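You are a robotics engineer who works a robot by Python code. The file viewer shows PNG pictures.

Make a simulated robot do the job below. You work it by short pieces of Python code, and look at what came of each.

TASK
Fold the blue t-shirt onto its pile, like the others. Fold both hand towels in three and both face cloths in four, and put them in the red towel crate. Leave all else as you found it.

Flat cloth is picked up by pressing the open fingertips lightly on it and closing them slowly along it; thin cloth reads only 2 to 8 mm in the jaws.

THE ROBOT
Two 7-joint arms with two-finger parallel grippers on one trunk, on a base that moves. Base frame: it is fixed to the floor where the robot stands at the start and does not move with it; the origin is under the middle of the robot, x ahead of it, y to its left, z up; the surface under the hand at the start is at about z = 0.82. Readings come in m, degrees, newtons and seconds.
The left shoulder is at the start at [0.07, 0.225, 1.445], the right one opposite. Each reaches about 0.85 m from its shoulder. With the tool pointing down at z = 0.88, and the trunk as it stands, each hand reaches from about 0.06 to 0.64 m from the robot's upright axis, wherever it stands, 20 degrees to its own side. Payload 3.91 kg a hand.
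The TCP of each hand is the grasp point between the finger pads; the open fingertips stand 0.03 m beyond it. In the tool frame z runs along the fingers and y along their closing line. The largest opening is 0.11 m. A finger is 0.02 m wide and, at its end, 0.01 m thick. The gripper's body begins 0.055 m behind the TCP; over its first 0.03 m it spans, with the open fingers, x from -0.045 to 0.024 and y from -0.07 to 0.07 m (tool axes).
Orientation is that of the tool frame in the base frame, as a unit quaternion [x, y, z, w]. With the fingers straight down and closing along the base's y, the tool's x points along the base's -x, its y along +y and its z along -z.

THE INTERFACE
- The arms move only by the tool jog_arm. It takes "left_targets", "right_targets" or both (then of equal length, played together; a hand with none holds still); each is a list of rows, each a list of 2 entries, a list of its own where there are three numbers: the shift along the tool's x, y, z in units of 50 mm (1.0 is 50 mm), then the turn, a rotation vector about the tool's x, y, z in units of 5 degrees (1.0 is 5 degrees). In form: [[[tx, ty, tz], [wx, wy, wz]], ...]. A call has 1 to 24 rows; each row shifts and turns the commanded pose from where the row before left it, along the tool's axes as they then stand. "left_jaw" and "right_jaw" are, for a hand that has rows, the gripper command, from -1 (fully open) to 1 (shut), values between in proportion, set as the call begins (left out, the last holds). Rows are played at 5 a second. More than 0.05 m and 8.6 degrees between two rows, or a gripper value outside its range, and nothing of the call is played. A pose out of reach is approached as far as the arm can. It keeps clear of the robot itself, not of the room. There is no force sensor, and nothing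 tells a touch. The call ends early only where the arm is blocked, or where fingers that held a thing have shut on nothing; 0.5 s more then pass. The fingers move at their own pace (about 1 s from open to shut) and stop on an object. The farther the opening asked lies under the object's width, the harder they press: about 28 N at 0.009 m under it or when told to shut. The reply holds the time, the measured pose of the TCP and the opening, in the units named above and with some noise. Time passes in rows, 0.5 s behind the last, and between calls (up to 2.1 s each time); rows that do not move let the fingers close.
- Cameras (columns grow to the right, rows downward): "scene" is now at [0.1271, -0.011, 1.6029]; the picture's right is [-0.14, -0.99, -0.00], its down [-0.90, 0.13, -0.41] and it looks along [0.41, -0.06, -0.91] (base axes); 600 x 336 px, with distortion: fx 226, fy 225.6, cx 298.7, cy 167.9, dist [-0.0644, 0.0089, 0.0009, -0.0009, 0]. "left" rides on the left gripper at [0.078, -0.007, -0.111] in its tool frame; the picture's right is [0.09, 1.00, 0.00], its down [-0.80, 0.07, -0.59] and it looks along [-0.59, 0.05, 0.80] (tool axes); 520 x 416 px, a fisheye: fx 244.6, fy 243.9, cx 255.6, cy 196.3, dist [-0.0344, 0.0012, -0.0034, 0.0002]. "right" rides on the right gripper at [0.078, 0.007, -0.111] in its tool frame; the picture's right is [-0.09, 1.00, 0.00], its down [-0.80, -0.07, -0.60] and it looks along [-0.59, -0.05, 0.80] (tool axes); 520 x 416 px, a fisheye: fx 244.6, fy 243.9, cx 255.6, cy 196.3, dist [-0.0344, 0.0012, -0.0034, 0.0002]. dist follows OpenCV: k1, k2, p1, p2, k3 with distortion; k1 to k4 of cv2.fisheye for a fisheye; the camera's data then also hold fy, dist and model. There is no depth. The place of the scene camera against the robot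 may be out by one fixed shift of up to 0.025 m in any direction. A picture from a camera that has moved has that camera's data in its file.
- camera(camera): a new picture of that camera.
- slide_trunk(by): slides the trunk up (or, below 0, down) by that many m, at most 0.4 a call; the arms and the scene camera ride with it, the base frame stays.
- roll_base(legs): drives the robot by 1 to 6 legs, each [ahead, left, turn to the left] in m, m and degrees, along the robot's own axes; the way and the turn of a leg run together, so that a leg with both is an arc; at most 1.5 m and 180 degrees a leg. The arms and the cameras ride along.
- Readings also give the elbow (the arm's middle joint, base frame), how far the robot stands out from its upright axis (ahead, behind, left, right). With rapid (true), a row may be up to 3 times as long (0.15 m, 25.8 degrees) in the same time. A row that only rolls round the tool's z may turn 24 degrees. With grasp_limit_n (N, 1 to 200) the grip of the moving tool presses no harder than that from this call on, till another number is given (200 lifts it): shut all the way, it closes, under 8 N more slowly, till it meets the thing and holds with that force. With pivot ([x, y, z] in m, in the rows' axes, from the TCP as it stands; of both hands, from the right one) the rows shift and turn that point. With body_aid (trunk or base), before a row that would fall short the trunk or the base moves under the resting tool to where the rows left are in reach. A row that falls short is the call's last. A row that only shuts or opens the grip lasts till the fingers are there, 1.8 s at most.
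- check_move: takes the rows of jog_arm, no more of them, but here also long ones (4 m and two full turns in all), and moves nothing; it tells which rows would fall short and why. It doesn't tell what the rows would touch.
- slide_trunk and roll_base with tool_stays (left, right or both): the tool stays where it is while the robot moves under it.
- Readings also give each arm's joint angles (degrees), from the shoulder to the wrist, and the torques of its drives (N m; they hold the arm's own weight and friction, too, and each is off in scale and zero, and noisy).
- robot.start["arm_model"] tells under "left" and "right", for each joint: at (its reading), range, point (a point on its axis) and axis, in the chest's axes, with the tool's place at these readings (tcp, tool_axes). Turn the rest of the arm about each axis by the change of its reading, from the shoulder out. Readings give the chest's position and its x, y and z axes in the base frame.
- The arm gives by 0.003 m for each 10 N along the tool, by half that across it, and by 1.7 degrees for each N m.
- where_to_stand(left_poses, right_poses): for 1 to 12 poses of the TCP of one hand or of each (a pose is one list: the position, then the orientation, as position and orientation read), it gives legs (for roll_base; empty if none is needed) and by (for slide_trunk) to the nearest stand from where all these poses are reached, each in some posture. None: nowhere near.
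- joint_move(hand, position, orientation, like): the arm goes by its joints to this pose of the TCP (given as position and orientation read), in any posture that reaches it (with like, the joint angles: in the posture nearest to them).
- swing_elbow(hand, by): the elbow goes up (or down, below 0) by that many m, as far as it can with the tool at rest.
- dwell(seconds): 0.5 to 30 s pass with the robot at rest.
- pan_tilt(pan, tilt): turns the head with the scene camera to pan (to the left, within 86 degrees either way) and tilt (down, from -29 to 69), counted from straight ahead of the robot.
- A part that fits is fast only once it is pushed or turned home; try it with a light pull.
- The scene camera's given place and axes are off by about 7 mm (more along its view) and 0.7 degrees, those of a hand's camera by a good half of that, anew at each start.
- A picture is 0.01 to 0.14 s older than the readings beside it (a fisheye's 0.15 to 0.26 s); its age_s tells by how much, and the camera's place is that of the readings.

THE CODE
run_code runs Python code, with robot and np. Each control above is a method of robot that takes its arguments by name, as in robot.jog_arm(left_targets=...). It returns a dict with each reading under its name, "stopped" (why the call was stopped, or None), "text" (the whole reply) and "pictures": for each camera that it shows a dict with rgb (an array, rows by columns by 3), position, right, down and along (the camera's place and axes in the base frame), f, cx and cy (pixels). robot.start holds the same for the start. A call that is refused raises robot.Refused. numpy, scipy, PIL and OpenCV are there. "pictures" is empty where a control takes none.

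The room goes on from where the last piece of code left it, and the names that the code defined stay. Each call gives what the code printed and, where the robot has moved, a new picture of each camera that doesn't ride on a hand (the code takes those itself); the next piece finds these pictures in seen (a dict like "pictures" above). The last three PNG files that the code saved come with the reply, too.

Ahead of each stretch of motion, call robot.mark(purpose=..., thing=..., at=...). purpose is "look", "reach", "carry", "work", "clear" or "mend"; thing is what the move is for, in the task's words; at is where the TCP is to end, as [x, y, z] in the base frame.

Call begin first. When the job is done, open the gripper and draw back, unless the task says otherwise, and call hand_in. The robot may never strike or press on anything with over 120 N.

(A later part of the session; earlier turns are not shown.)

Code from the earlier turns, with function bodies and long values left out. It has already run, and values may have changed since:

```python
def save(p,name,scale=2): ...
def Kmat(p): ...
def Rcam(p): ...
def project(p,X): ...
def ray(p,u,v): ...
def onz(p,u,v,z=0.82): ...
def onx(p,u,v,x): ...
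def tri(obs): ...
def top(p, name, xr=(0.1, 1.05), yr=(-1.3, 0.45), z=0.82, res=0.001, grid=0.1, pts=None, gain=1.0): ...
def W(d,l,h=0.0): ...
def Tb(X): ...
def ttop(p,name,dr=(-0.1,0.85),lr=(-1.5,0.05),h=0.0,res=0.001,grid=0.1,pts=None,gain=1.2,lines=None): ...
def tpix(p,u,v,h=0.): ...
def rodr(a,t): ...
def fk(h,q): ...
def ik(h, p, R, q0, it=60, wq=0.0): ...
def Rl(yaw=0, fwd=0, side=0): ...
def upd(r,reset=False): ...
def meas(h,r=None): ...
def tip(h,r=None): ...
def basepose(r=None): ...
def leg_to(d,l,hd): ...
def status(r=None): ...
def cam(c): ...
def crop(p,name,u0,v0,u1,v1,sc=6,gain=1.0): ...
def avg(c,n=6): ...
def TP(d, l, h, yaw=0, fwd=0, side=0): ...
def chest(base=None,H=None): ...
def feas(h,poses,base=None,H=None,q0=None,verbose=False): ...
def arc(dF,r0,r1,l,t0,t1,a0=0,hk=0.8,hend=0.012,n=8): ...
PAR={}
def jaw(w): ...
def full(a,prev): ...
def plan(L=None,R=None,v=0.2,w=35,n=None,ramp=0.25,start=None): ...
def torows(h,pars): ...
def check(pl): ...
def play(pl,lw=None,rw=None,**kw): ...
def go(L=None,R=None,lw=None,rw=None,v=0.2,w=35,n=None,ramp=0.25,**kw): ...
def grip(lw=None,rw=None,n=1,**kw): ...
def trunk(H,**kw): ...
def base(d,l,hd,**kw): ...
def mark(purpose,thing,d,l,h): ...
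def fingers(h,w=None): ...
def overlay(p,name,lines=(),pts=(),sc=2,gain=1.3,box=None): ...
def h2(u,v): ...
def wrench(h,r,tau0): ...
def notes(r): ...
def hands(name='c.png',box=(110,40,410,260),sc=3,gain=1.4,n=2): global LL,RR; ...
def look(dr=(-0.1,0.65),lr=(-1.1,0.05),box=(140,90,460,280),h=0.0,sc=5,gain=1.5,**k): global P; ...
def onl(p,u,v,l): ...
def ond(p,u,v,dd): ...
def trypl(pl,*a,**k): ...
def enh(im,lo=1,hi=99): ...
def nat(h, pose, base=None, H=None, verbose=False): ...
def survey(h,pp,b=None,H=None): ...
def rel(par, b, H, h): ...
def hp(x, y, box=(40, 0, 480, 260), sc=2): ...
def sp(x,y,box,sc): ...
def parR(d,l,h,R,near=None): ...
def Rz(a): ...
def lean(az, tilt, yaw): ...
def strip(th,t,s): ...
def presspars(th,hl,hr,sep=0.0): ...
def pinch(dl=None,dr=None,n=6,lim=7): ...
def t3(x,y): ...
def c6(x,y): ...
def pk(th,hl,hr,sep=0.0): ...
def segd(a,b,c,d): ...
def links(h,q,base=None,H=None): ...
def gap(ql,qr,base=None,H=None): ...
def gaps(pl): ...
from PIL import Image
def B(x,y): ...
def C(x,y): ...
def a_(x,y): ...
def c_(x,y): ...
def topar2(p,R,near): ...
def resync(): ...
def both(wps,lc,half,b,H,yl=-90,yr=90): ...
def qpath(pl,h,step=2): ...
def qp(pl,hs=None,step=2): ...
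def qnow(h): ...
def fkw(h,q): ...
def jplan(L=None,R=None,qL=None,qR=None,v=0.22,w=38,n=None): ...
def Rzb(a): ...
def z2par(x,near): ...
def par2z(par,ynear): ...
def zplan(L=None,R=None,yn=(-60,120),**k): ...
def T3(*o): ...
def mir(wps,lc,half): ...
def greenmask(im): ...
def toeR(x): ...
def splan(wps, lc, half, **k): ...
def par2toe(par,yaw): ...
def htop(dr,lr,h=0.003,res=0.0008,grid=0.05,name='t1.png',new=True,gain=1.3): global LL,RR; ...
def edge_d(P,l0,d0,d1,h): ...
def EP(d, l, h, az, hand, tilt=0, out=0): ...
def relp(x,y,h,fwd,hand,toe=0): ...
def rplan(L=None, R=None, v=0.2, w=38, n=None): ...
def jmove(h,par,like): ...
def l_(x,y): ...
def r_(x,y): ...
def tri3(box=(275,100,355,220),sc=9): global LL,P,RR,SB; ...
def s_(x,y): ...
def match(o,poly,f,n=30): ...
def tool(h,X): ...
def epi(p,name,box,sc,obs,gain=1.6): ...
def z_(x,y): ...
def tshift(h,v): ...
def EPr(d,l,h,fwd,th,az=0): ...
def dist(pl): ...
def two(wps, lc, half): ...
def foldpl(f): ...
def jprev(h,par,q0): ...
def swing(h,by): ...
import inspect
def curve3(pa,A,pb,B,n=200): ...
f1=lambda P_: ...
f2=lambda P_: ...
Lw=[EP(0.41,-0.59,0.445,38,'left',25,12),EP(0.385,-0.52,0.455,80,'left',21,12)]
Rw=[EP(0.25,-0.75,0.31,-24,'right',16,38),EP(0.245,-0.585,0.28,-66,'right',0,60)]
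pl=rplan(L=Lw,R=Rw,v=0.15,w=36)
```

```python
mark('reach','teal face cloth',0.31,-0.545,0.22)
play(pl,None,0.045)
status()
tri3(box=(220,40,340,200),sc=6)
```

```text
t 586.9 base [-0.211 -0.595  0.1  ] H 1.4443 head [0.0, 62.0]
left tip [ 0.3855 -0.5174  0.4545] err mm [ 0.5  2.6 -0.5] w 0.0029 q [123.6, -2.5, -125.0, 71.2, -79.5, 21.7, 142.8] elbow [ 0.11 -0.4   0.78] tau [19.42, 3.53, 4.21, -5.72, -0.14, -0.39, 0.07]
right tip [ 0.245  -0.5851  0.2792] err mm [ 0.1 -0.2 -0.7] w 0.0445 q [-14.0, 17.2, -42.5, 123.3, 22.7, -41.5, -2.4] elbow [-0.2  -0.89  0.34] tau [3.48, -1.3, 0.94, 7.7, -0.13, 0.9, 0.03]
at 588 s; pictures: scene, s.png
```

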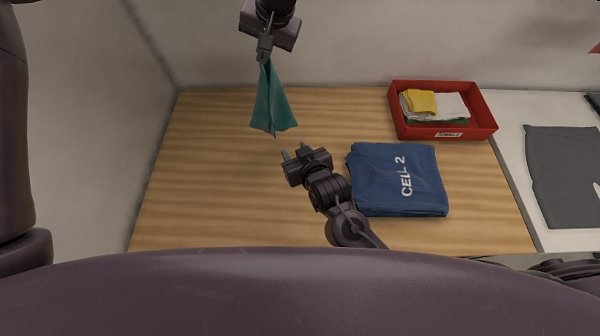

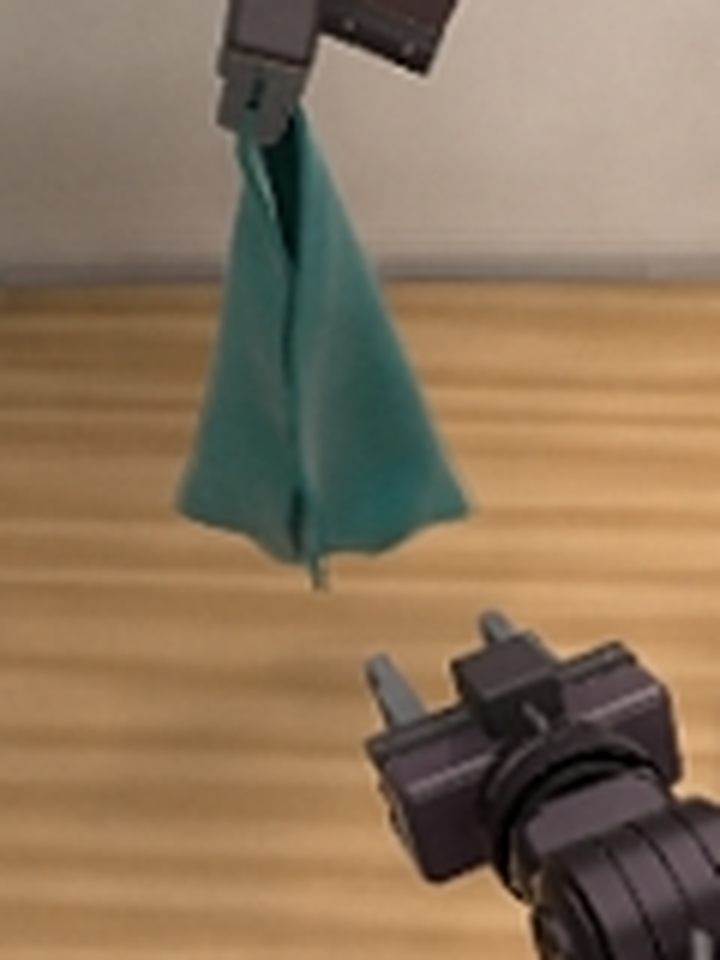

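View /workdir/runs/start0/c.png

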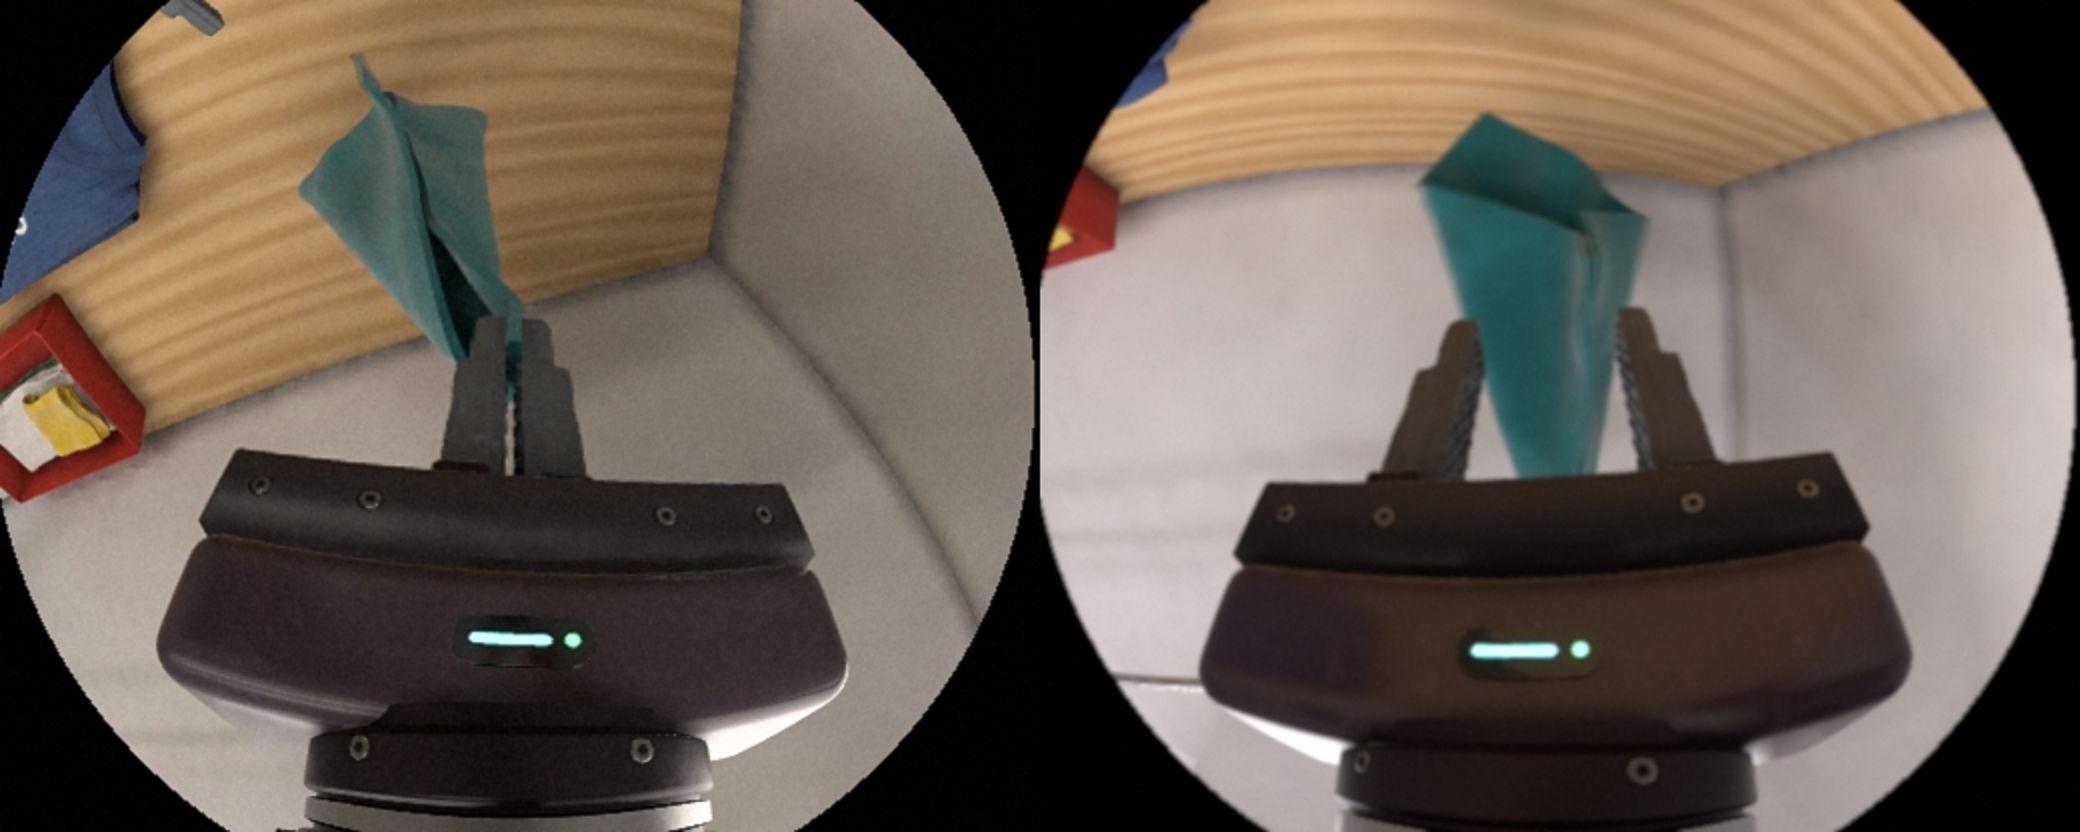

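```python
LL=avg('left',6); RR=avg('right',6)
a=overlay(LL,None,sc=8,box=(150,15,250,125),gain=1.7); b=overlay(RR,None,sc=8,box=(230,70,330,180),gain=1.4)
Image.fromarray(np.hstack([a,b])).save('t1.png')
print('near',T3(l_(355,55),s_(320,588),r_(1588,245)))
print('near LR',T3(l_(355,55),r_(1588,245)))
print('far',T3(l_(391,93),r_(1580,214)))
```

```text
near (array([ 0.3195, -0.5282,  0.2336]), [[7.6, -3.0], [4.5, -0.9], [3.5, -0.8]])
near LR (array([ 0.3192, -0.5359,  0.235 ]), [[1.9, -1.5], [-2.9, 0.3]])
far (array([ 0.3612, -0.5168,  0.2058]), [[1.0, -0.8], [-1.4, 0.2]])
at 592 s; pictures: t1.png
```

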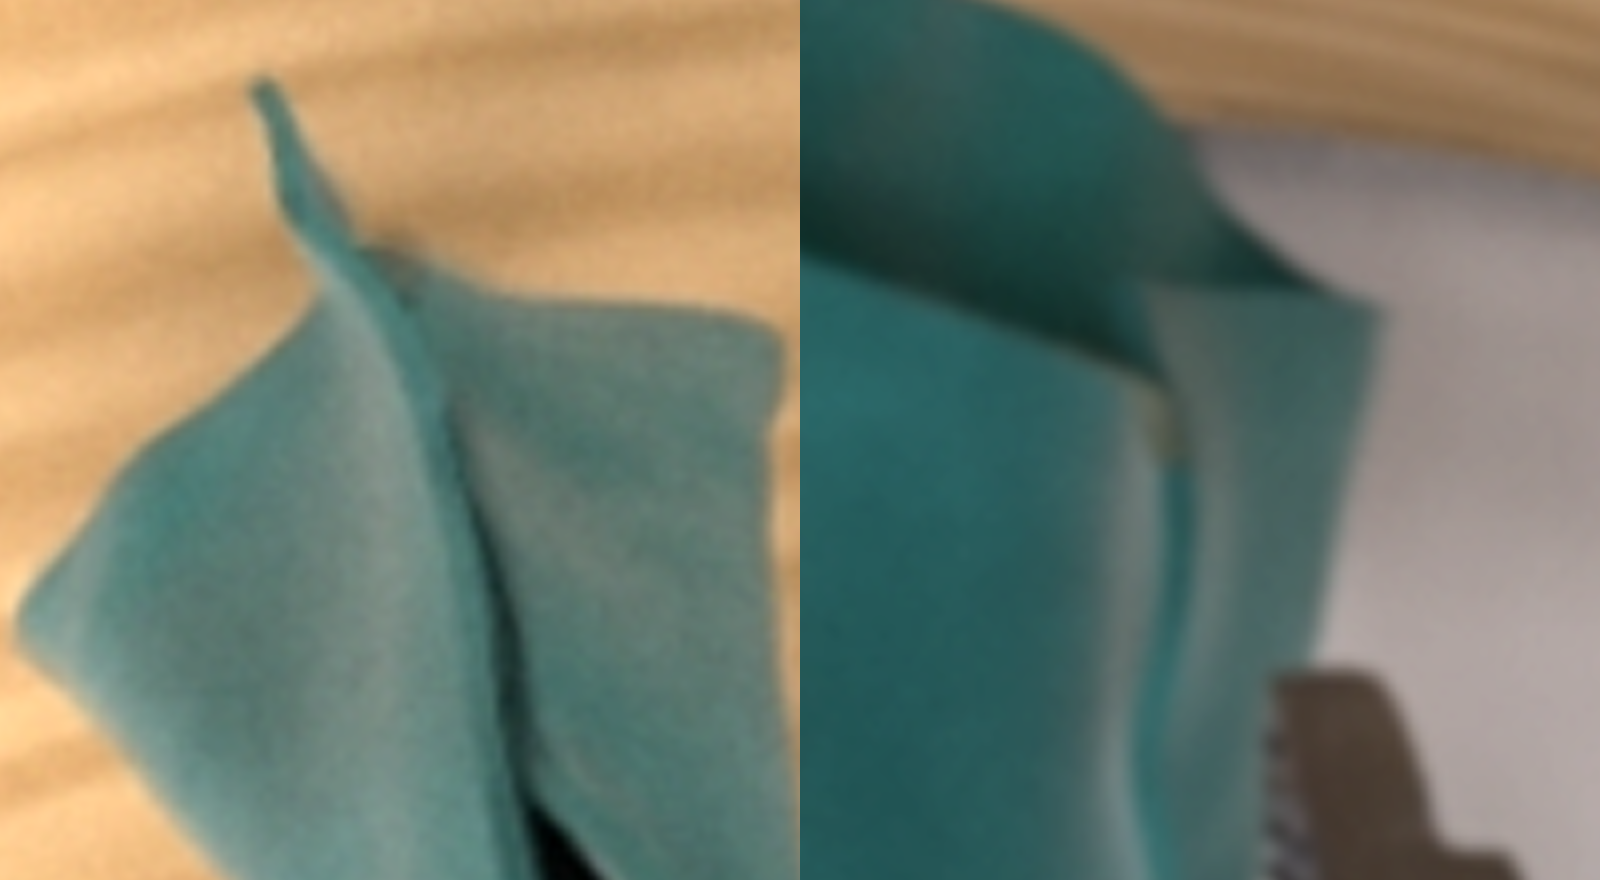

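```python
print('tip',T3((LL,182,24.8),(RR,276,127.2)))
curve3(RR,[(230+(x-800)/8-.5,70+y/8-.5) for x,y in [(1180,540),(1172,620),(1155,720),(1158,840)]],LL,[(150+x/8-.5,15+y/8-.5) for x,y in [(262,85),(295,190),(350,270),(410,360),(445,450),(490,650),(520,870)]],80)
G=EP(0.3375,-0.5265,0.243,-70,'right',0,80)
A=EP(0.300,-0.540,0.25,-70,'right',0,78)
pl=rplan(R=[A,G],v=0.1,w=30); qp(pl); check(pl)
print(tool('right',W(0.319,-0.534,0.235)))
```

```text
tip (array([ 0.3179, -0.5317,  0.2402]), [[0.4, -0.3], [-0.6, 0.0]])
[ 0.317  -0.532   0.2507] 1.4 0
[ 0.3177 -0.533   0.261 ] 0.0 1
[ 0.3245 -0.533   0.2734] 0.1 6
[ 0.325  -0.5336  0.2892] 0.1 8
right maxerr 0.0005
  q3 [-44 -46 -46 -45] -44
  q4 [119 109  97  91] 90
  q5 [24 26 26 25] 24
  q6 [-36 -21 -10  -7] -7
  q7 [-2 -1  2  3] 3
check 7 rows: every row is in reach
[-0.8887  0.1335 -0.0149]
at 592 s; pictures: scene
```

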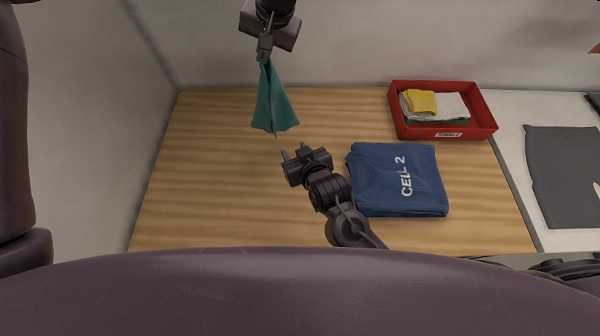

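```python
pl=rplan(R=[EP(0.298,-0.539,0.249,-70,'right',0,79)],v=0.1,w=30)
trypl(pl,None,0.04)
status()
LL=avg('left',3); RR=avg('right',3)
a=overlay(LL,None,sc=7,box=(120,0,240,125),gain=1.7); b=overlay(RR,None,sc=7,box=(195,85,315,210),gain=1.4)
Image.fromarray(np.hstack([a,b])).save('t1.png')
```

```text
check 5 rows: every row is in reach
t 593.7 base [-0.211 -0.595  0.1  ] H 1.4443 head [0.0, 62.0]
left tip [ 0.3856 -0.5169  0.4544] err mm [ 0.6  3.1 -0.6] w 0.0029 q [123.7, -2.4, -125.0, 71.4, -79.5, 21.6, 142.9] elbow [ 0.11 -0.4   0.78] tau [20.56, 3.56, 4.46, -4.78, -0.23, -0.4, 0.2]
right tip [ 0.2979 -0.5385  0.2484] err mm [-0.1  0.4 -0.7] w 0.0396 q [-8.3, 8.3, -46.6, 99.2, 27.2, -8.1, 0.8] elbow [-0.17 -0.85  0.33] tau [5.53, -3.61, 0.1, 8.17, -0.04, 0.83, -0.07]
at 594 s; pictures: scene, t1.png
```

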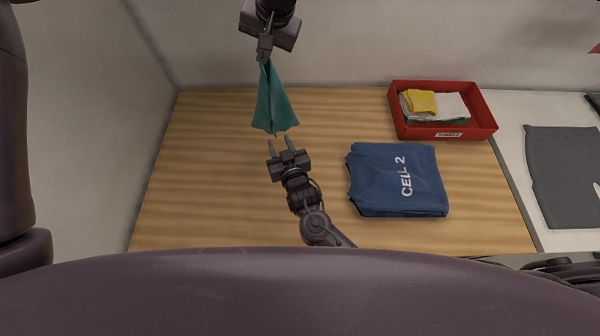

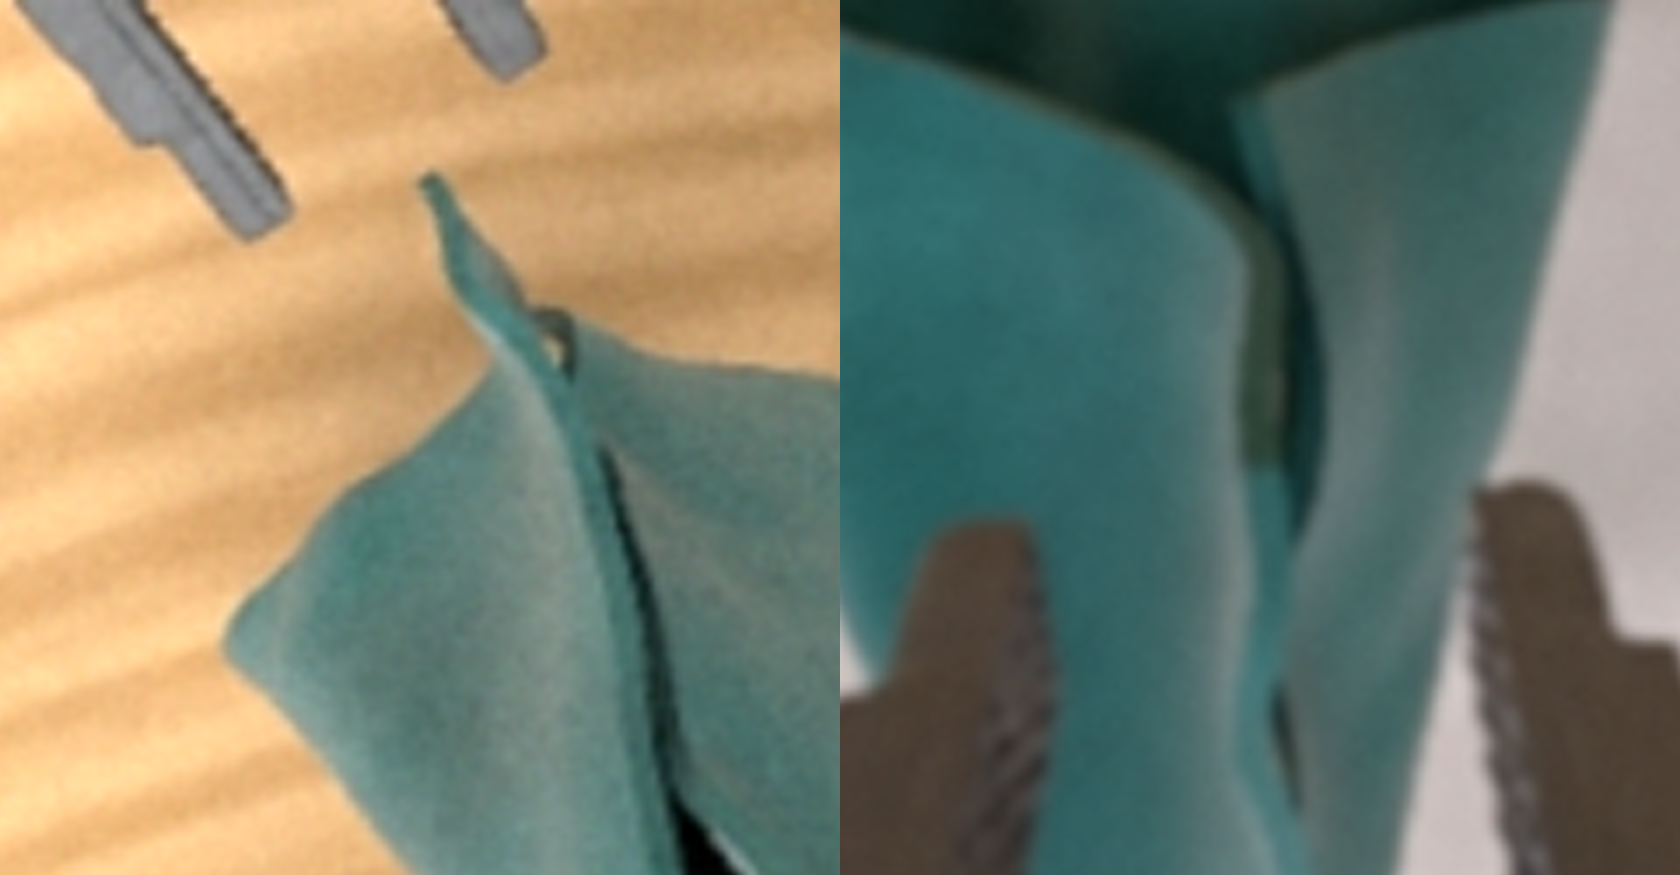

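```python
X,e=T3((LL,120+430/7-.5,178/7-.5),(RR,195+(1265-840)/7-.5,85+465/7-.5)); print(X,e)
dv=np.array([np.cos(np.radians(20)),np.sin(np.radians(20))])
G=EP(X[0]+0.0205*dv[0],X[1]+0.0205*dv[1],X[2]+0.003,-70,'right',0,80); print(G)
if abs(X[0]-0.318)<0.006 and abs(X[2]-0.24)<0.008:
    mark('reach','teal face cloth',G[0]-0.028,G[1]-0.01,G[2]-0.025)
    pl=rplan(R=[G],v=0.05)
    if trypl(pl):
        grip(None,0,grasp_limit_n=15); grip(None,0,grasp_limit_n=30)
status()
LL=avg('left',3); RR=avg('right',3)
a=overlay(LL,None,sc=7,box=(120,0,240,125),gain=1.7); b=overlay(RR,None,sc=7,box=(195,85,315,210),gain=1.4)
Image.fromarray(np.hstack([a,b])).save('t1.png')
```

```text
[ 0.3171 -0.5331  0.2446] [[0.3, -0.2], [-0.6, 0.1]]
[ 0.3363637  -0.52608859  0.2476     64.49444974 67.7312555  62.72683044]
check 5 rows: every row is in reach
t 598.0 base [-0.211 -0.595  0.1  ] H 1.4443 head [0.0, 62.0]
left tip [ 0.3854 -0.517   0.4546] err mm [ 0.4  3.  -0.4] w 0.0029 q [123.7, -2.4, -124.9, 71.4, -79.5, 21.6, 142.9] elbow [ 0.11 -0.4   0.78] tau [20.17, 2.66, 4.63, -5.58, -0.24, -0.37, 0.09]
right tip [ 0.3359 -0.5259  0.247 ] err mm [-0.4  0.2 -0.5] w 0.0032 q [-2.6, 4.5, -45.0, 92.1, 25.0, -7.9, 2.2] elbow [-0.14 -0.83  0.32] tau [6.95, -4.49, 0.4, 7.97, 0.09, 0.96, -0.06]
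at 598 s; pictures: scene, t1.png
```

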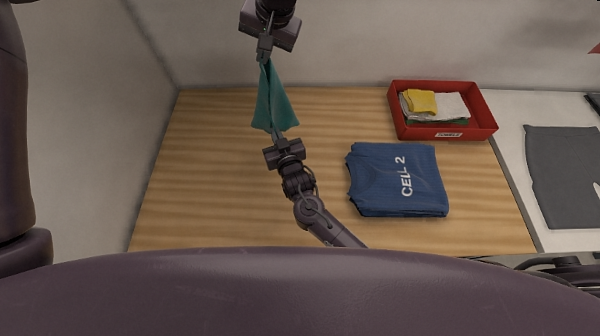

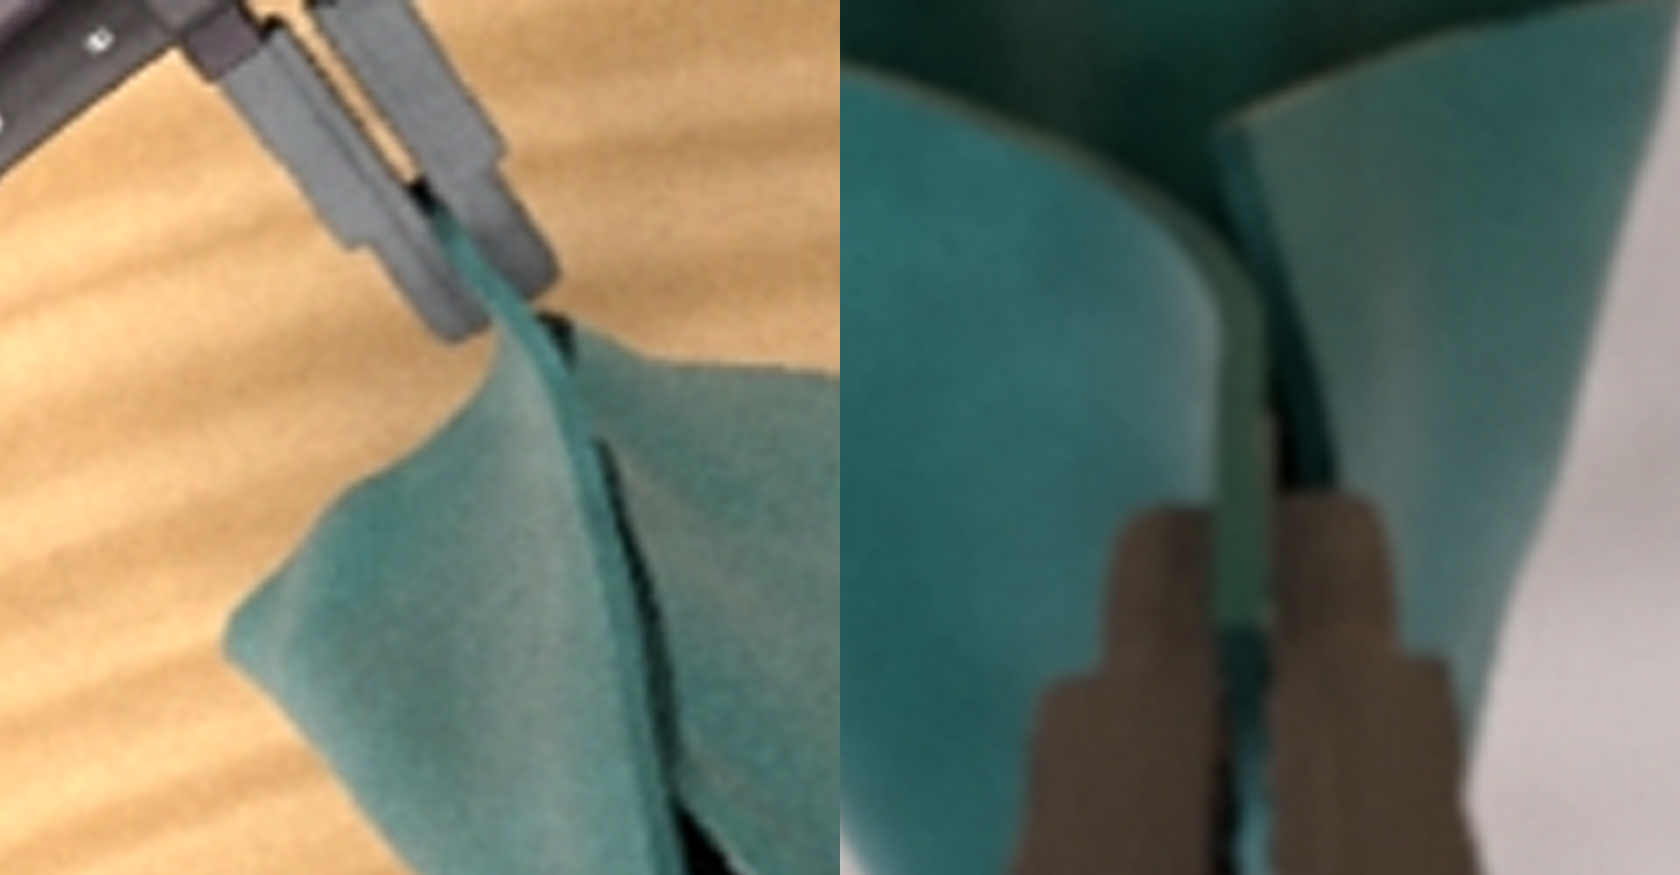

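```python
lc=-0.545
Lw=[EP(0.368,-0.475,0.425,40,'left',26,15),EP(0.34,lc+0.113,0.36,0,'left',34,18)]
Rw=[EP(0.335,-0.60,0.295,-36,'right',14,46),EP(0.34,lc-0.113,0.36,0,'right',34,9)]
pl=rplan(L=Lw,R=Rw,v=0.15,w=36)
qp(pl,step=3); gaps(pl); check(pl)
print(np.linalg.norm(pl['left'][:,:3]-pl['right'][:,:3],axis=1).round(3))
```

```text
left maxerr 0.0007
  q3 [-125 -125 -128 -135 -143] -144
  q4 [ 74  89 102 112 117] 117
  q5 [-77 -70 -60 -46 -31] -25
  q6 [ 20  12   3  -6 -10] -8
  q7 [141 134 120  99  72] 55
right maxerr 0.0041
  q3 [-44 -38 -26 -23 -44] -62
  q4 [ 95 106 109 107 107] 107
  q5 [ 21   2 -39 -69 -82] -81
  q6 [-13 -32 -48 -57 -50] -42
  q7 [ 2  6 23 33 49] 55
gap [0.188 0.156 0.122 0.104 0.108 0.129 0.161 0.183] q [ 129.   48. -145.  118.  -25.   -9.   55.] [ 65.  35. -63. 108. -82. -42.  55.]
check 15 rows: every row is in reach
[0.209 0.204 0.199 0.194 0.189 0.186 0.184 0.184 0.185 0.188 0.192 0.199
 0.207 0.217 0.226]
at 598 s; pictures: scene
```

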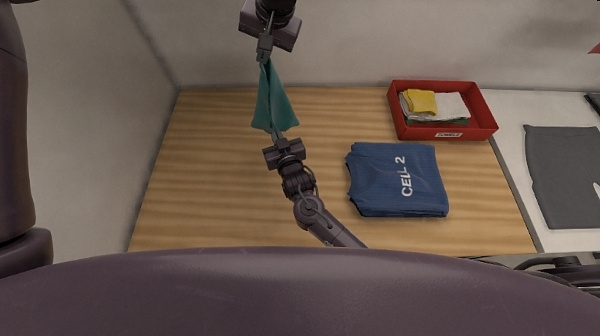

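```python
mark('work','teal face cloth',0.34,lc,0.36)
play(pl)
status()
tri3(box=(210,50,350,200),sc=6)
```

```text
t 602.3 base [-0.211 -0.595  0.1  ] H 1.4452 head [0.0, 62.0]
left tip [ 0.3395 -0.4303  0.3596] err mm [-0.4  1.8 -0.4] w 0.0029 q [111.8, 59.3, -122.3, 117.7, -38.3, -12.5, 47.7] elbow [ 0.02 -0.12  0.68] tau [14.69, -3.58, 8.17, -0.3, 1.09, -0.25, 0.02]
right tip [ 0.34   -0.6575  0.3593] err mm [-0.   0.6 -0.7] w 0.0029 q [62.6, 33.6, -59.6, 108.4, -84.4, -44.2, 55.4] elbow [ 0.09 -0.97  0.51] tau [15.58, 0.56, 7.24, 2.19, 0.65, -0.46, -0.13]
at 604 s; pictures: scene, s.png
```

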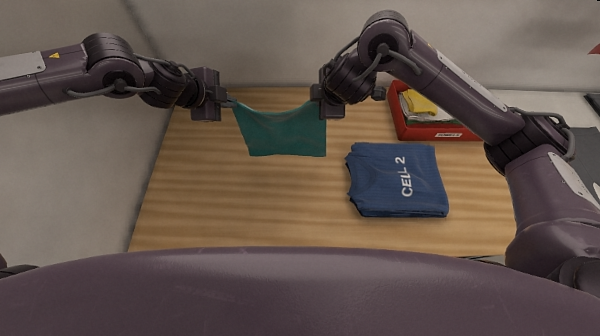

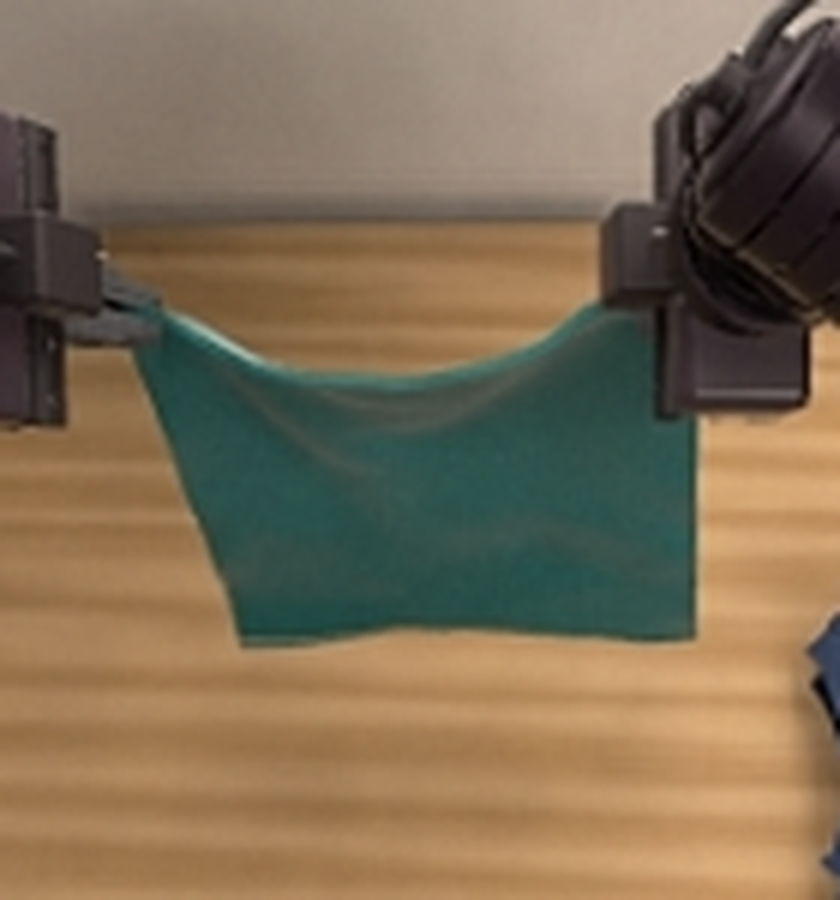

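View /workdir/runs/start0/c.png

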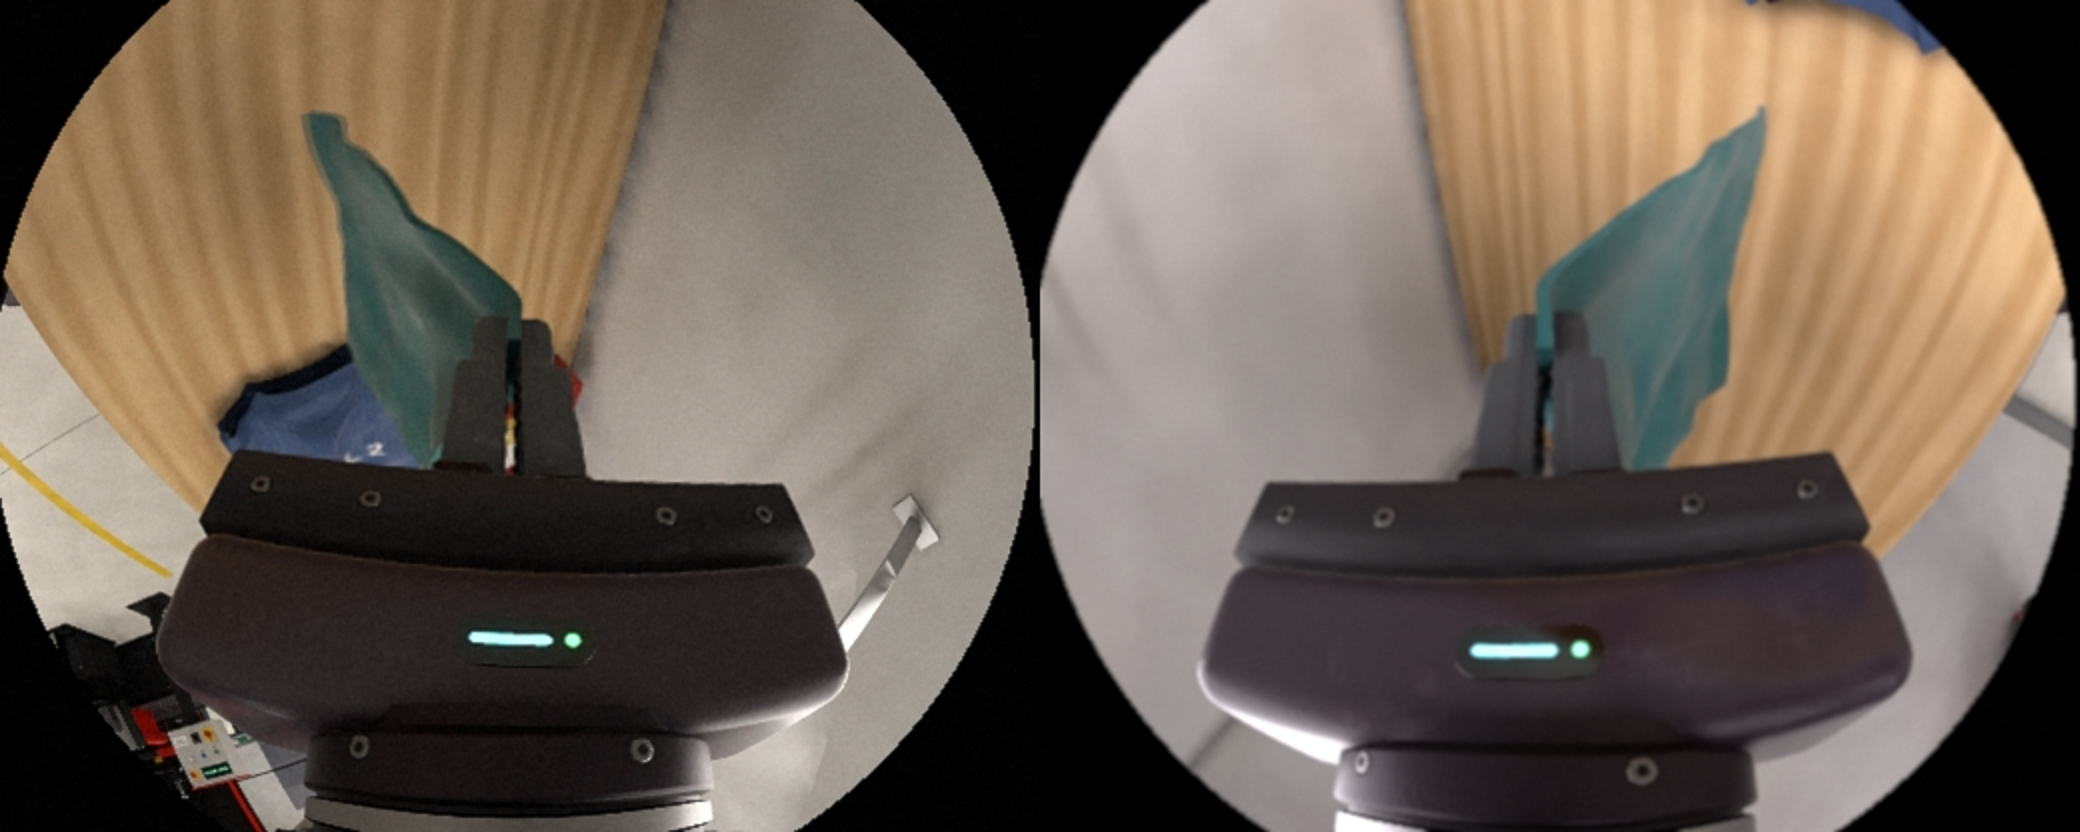

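```python
tri3(box=(210,50,350,200),sc=6)
print('BL',T3(l_(305,116),s_(241,645),r_(1727,383)))
print('BL2',T3(l_(305,116),r_(1727,383)))
print('BR',T3(r_(1763,107),s_(695,636)))
print(PAR)
hf=0.118
pl=splan([(0.335,0.285,33,(18,9)),(0.27,0.228,30,(18,9)),(0.125,0.118,25,(18,9))],lc,hf,v=0.13)
qp(pl,step=3); check(pl)
e,Q=feas('left',[TP(*x) for x in pl['left'][::3]],verbose=True)
```

```text
BL (array([ 0.3225, -0.428 ,  0.1163]), [[-3.7, -2.5], [2.0, -1.0], [-0.7, 1.3]])
BL2 (array([ 0.3241, -0.4328,  0.1179]), [[-2.0, 0.5], [-1.4, -0.3]])
BR (array([ 0.3288, -0.6881,  0.1048]), [[-2.1, 2.0], [1.0, 0.8]])
{'left': array([   0.34      ,   -0.432     ,    0.36      , -101.77384932,
         32.1287819 ,  -21.40140334]), 'right': array([ 0.34      , -0.658     ,  0.36      , 96.02335508, 33.52551731,
       10.81580777])}
left maxerr 0.0005
  q3 [-123 -126 -131 -135 -141 -143] -143
  q4 [117 113 117 121 121 121] 120
  q5 [-37 -28 -22 -14  -2   6] 6
  q6 [-13 -16 -21 -27 -31 -33] -32
  q7 [47 42 38 33 25 20] 20
right maxerr 0.0015
  q3 [-60 -65 -70 -77 -88 -98] -97
  q4 [108 106 111 116 118 118] 118
  q5 [-82 -67 -60 -49 -30 -17] -17
  q6 [-44 -47 -51 -55 -58 -59] -59
  q7 [53 42 41 37 28 22] 21
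check 16 rows: every row is in reach
[ 0.34  -0.432  0.354] 0.0 [ 111.   58. -123.  117.  -37.  -13.   47.] [ 0.02 -0.12  0.68]
[ 0.336 -0.427  0.289] 0.0 [ 103.   56. -126.  113.  -28.  -16.   42.] [ 0.04 -0.12  0.65]
[ 0.283 -0.427  0.237] 0.0 [  97.   59. -131.  117.  -22.  -21.   38.] [ 0.03 -0.12  0.63]
[ 0.222 -0.427  0.19 ] 0.0 [  91.   60. -136.  121.  -14.  -27.   33.] [ 0.02 -0.11  0.61]
[ 0.161 -0.427  0.143] 0.0 [  82.   60. -141.  121.   -2.  -31.   25.] [ 0.01 -0.11  0.59]
[ 0.125 -0.427  0.118] 0.0 [  77.   59. -144.  121.    6.  -33.   20.] [ 0.01 -0.11  0.57]
at 604 s; pictures: scene, s.png
```

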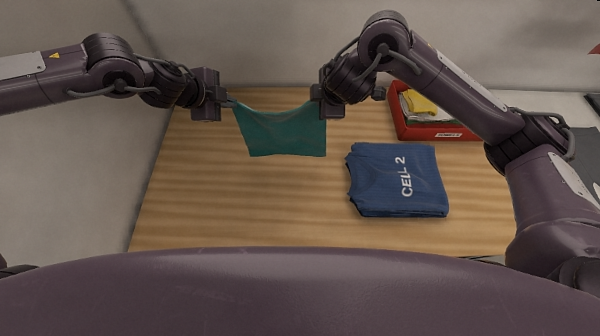

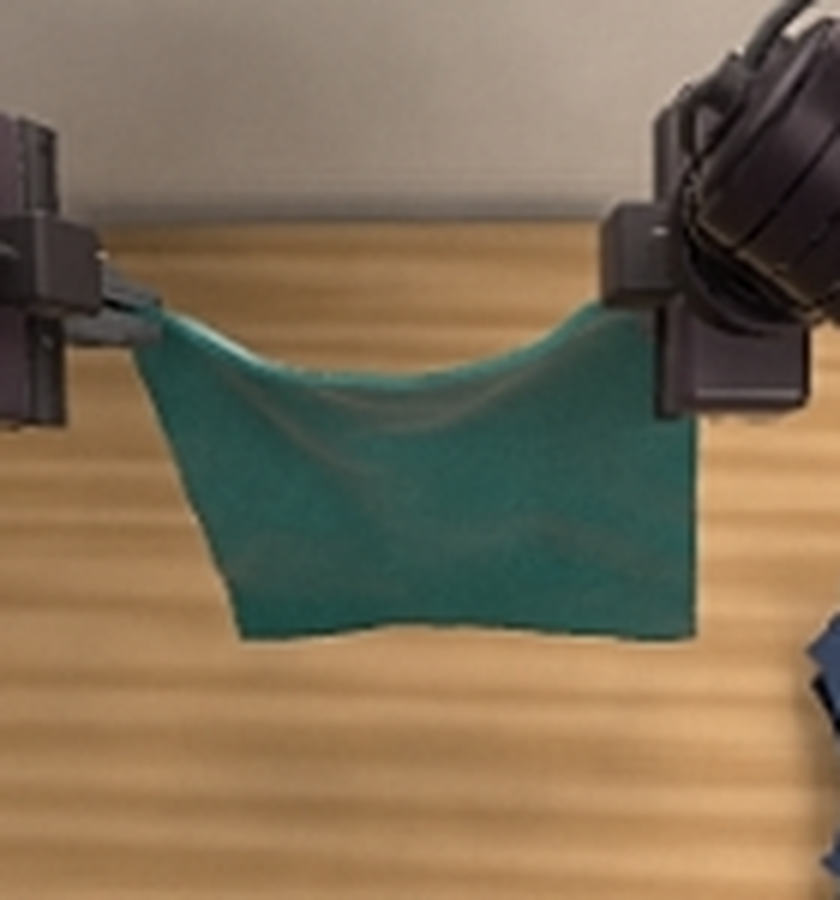

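```python
mark('work','teal face cloth',0.125,lc,0.118)
trunk(1.375)
pl=splan([(0.275,0.232,31,(18,9)),(0.128,0.118,24,(18,9))],lc,hf,v=0.13)
qp(pl,step=3)
trypl(pl)
status()
htop((0.05,0.45),(-0.78,-0.32),h=0.003,res=0.0007,gain=1.5)
P=avg('scene',3); crop(P,'s.png',200,110,380,240,sc=6,gain=1.5)
```

```text
left maxerr 0.0005
  q3 [-123 -127 -131 -137 -142] -142
  q4 [117 123 128 131 132] 132
  q5 [-38 -35 -29 -21 -12] -10
  q6 [-12 -17 -24 -29 -33] -33
  q7 [48 45 41 34 27] 26
right maxerr 0.0011
  q3 [-63 -66 -70 -75 -82] -82
  q4 [109 115 121 125 127] 127
  q5 [-82 -80 -76 -69 -57] -55
  q6 [-42 -45 -50 -56 -61] -60
  q7 [56 58 60 58 51] 50
check 14 rows: every row is in reach
t 610.3 base [-0.211 -0.595  0.1  ] H 1.3756 head [0.0, 62.0]
left tip [ 0.1291 -0.4251  0.1167] err mm [ 0.9  1.9 -1.4] w 0.0029 q [70.6, 75.1, -121.7, 132.2, -14.5, -33.7, 20.2] elbow [-0.06 -0.08  0.51] tau [8.44, 1.59, 4.96, 5.98, 0.75, 0.04, 0.08]
right tip [ 0.1279 -0.6637  0.1171] err mm [-0.1 -0.6 -0.9] w 0.0029 q [51.7, 45.6, -93.0, 127.2, -54.6, -59.2, 56.9] elbow [ 0.03 -1.02  0.42] tau [9.84, 1.53, 5.14, 4.61, 0.45, -0.29, -0.01]
at 610 s; pictures: scene, t1.png, s.png
```

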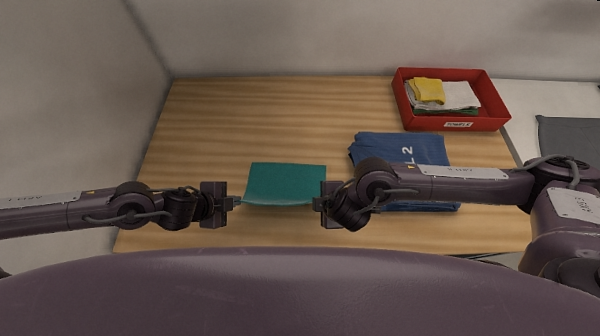

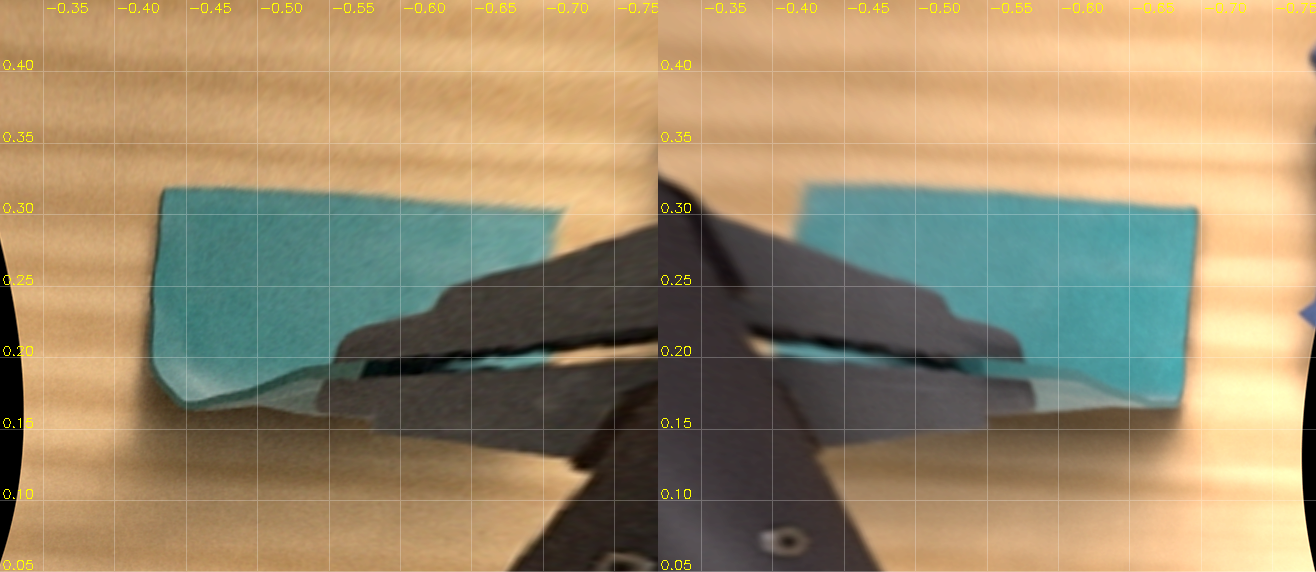

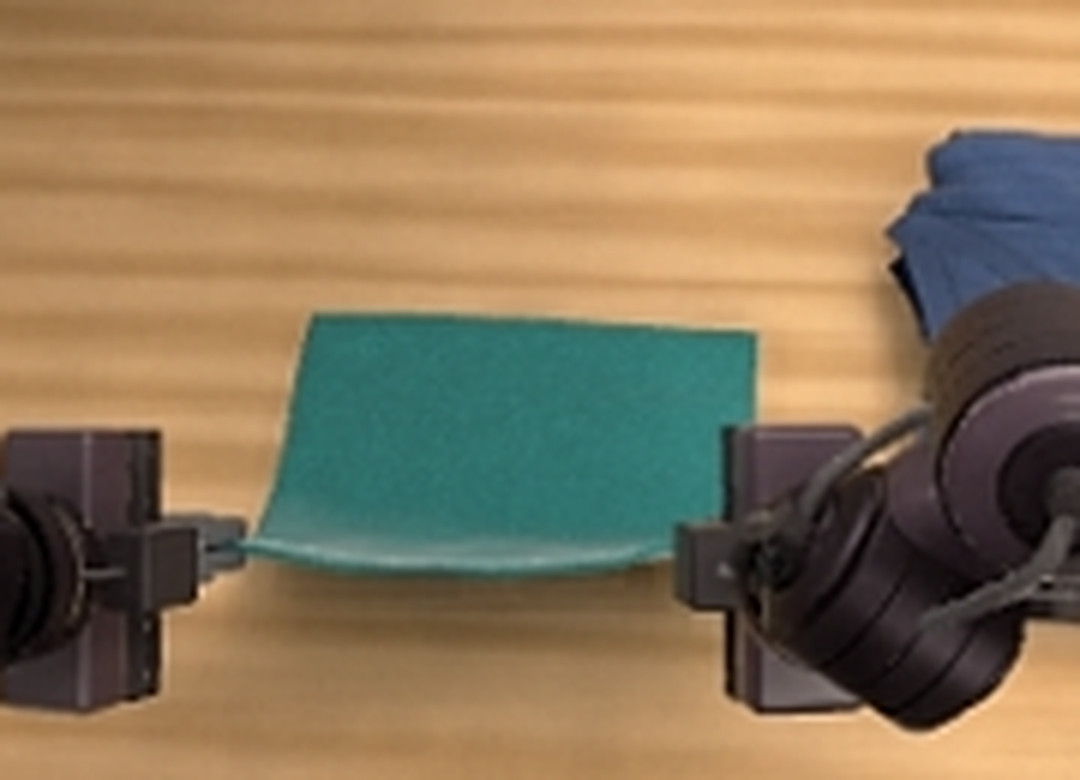

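```python
mark('work','teal face cloth',0.295,-0.567,0.014)
pl=splan([((0.19,0.183),0.108,9,(18,9),hf,-0.553),((0.258,0.246),0.070,-6,(18,9),hf,-0.562),((0.302,0.287),0.015,-18,(17,8),hf,-0.567)],lc,hf,v=0.11)
qp(pl,step=3)
trypl(pl)
status()
htop((0.1,0.4),(-0.76,-0.38),h=0.005,res=0.0006,gain=1.5)
P=avg('scene',3); crop(P,'s.png',200,110,380,240,sc=6,gain=1.5)
```

```text
left maxerr 0.0024
  q3 [-120 -114 -111 -114 -126] -125
  q4 [131 117  94  63  35] 34
  q5 [-19 -40 -49 -55 -55] -55
  q6 [-33 -16   3  23  43] 42
  q7 [25 44 47 42 38] 37
right maxerr 0.0094
  q3 [ -92  -85  -83  -86 -104] -103
  q4 [126 113  90  57  17] 16
  q5 [-56 -68 -72 -76 -76] -76
  q6 [-57 -35 -18  -5  18] 18
  q7 [58 60 51 36 22] 22
check 13 rows: every row is in reach
t 614.0 base [-0.211 -0.595  0.1  ] H 1.3749 head [0.0, 62.0]
left tip [ 0.304  -0.4467  0.0148] err mm [ 1.8  2.1 -0.1] w 0.0029 q [71.3, 11.8, -120.9, 36.8, -58.7, 37.9, 34.9] elbow [ 0.13 -0.32  0.45] tau [21.24, -0.76, 3.59, -1.46, -0.2, 0.47, 0.04]
right tip [ 0.2914 -0.6853  0.0124] err mm [ 4.3 -0.3 -2.6] w 0.0029 q [66.5, 0.4, -106.8, 25.0, -73.3, 19.6, 28.1] elbow [ 0.13 -0.8   0.43] tau [19.05, -0.58, 2.8, -0.66, -0.45, 0.18, -0.03]
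at 614 s; pictures: scene, t1.png, s.png
```

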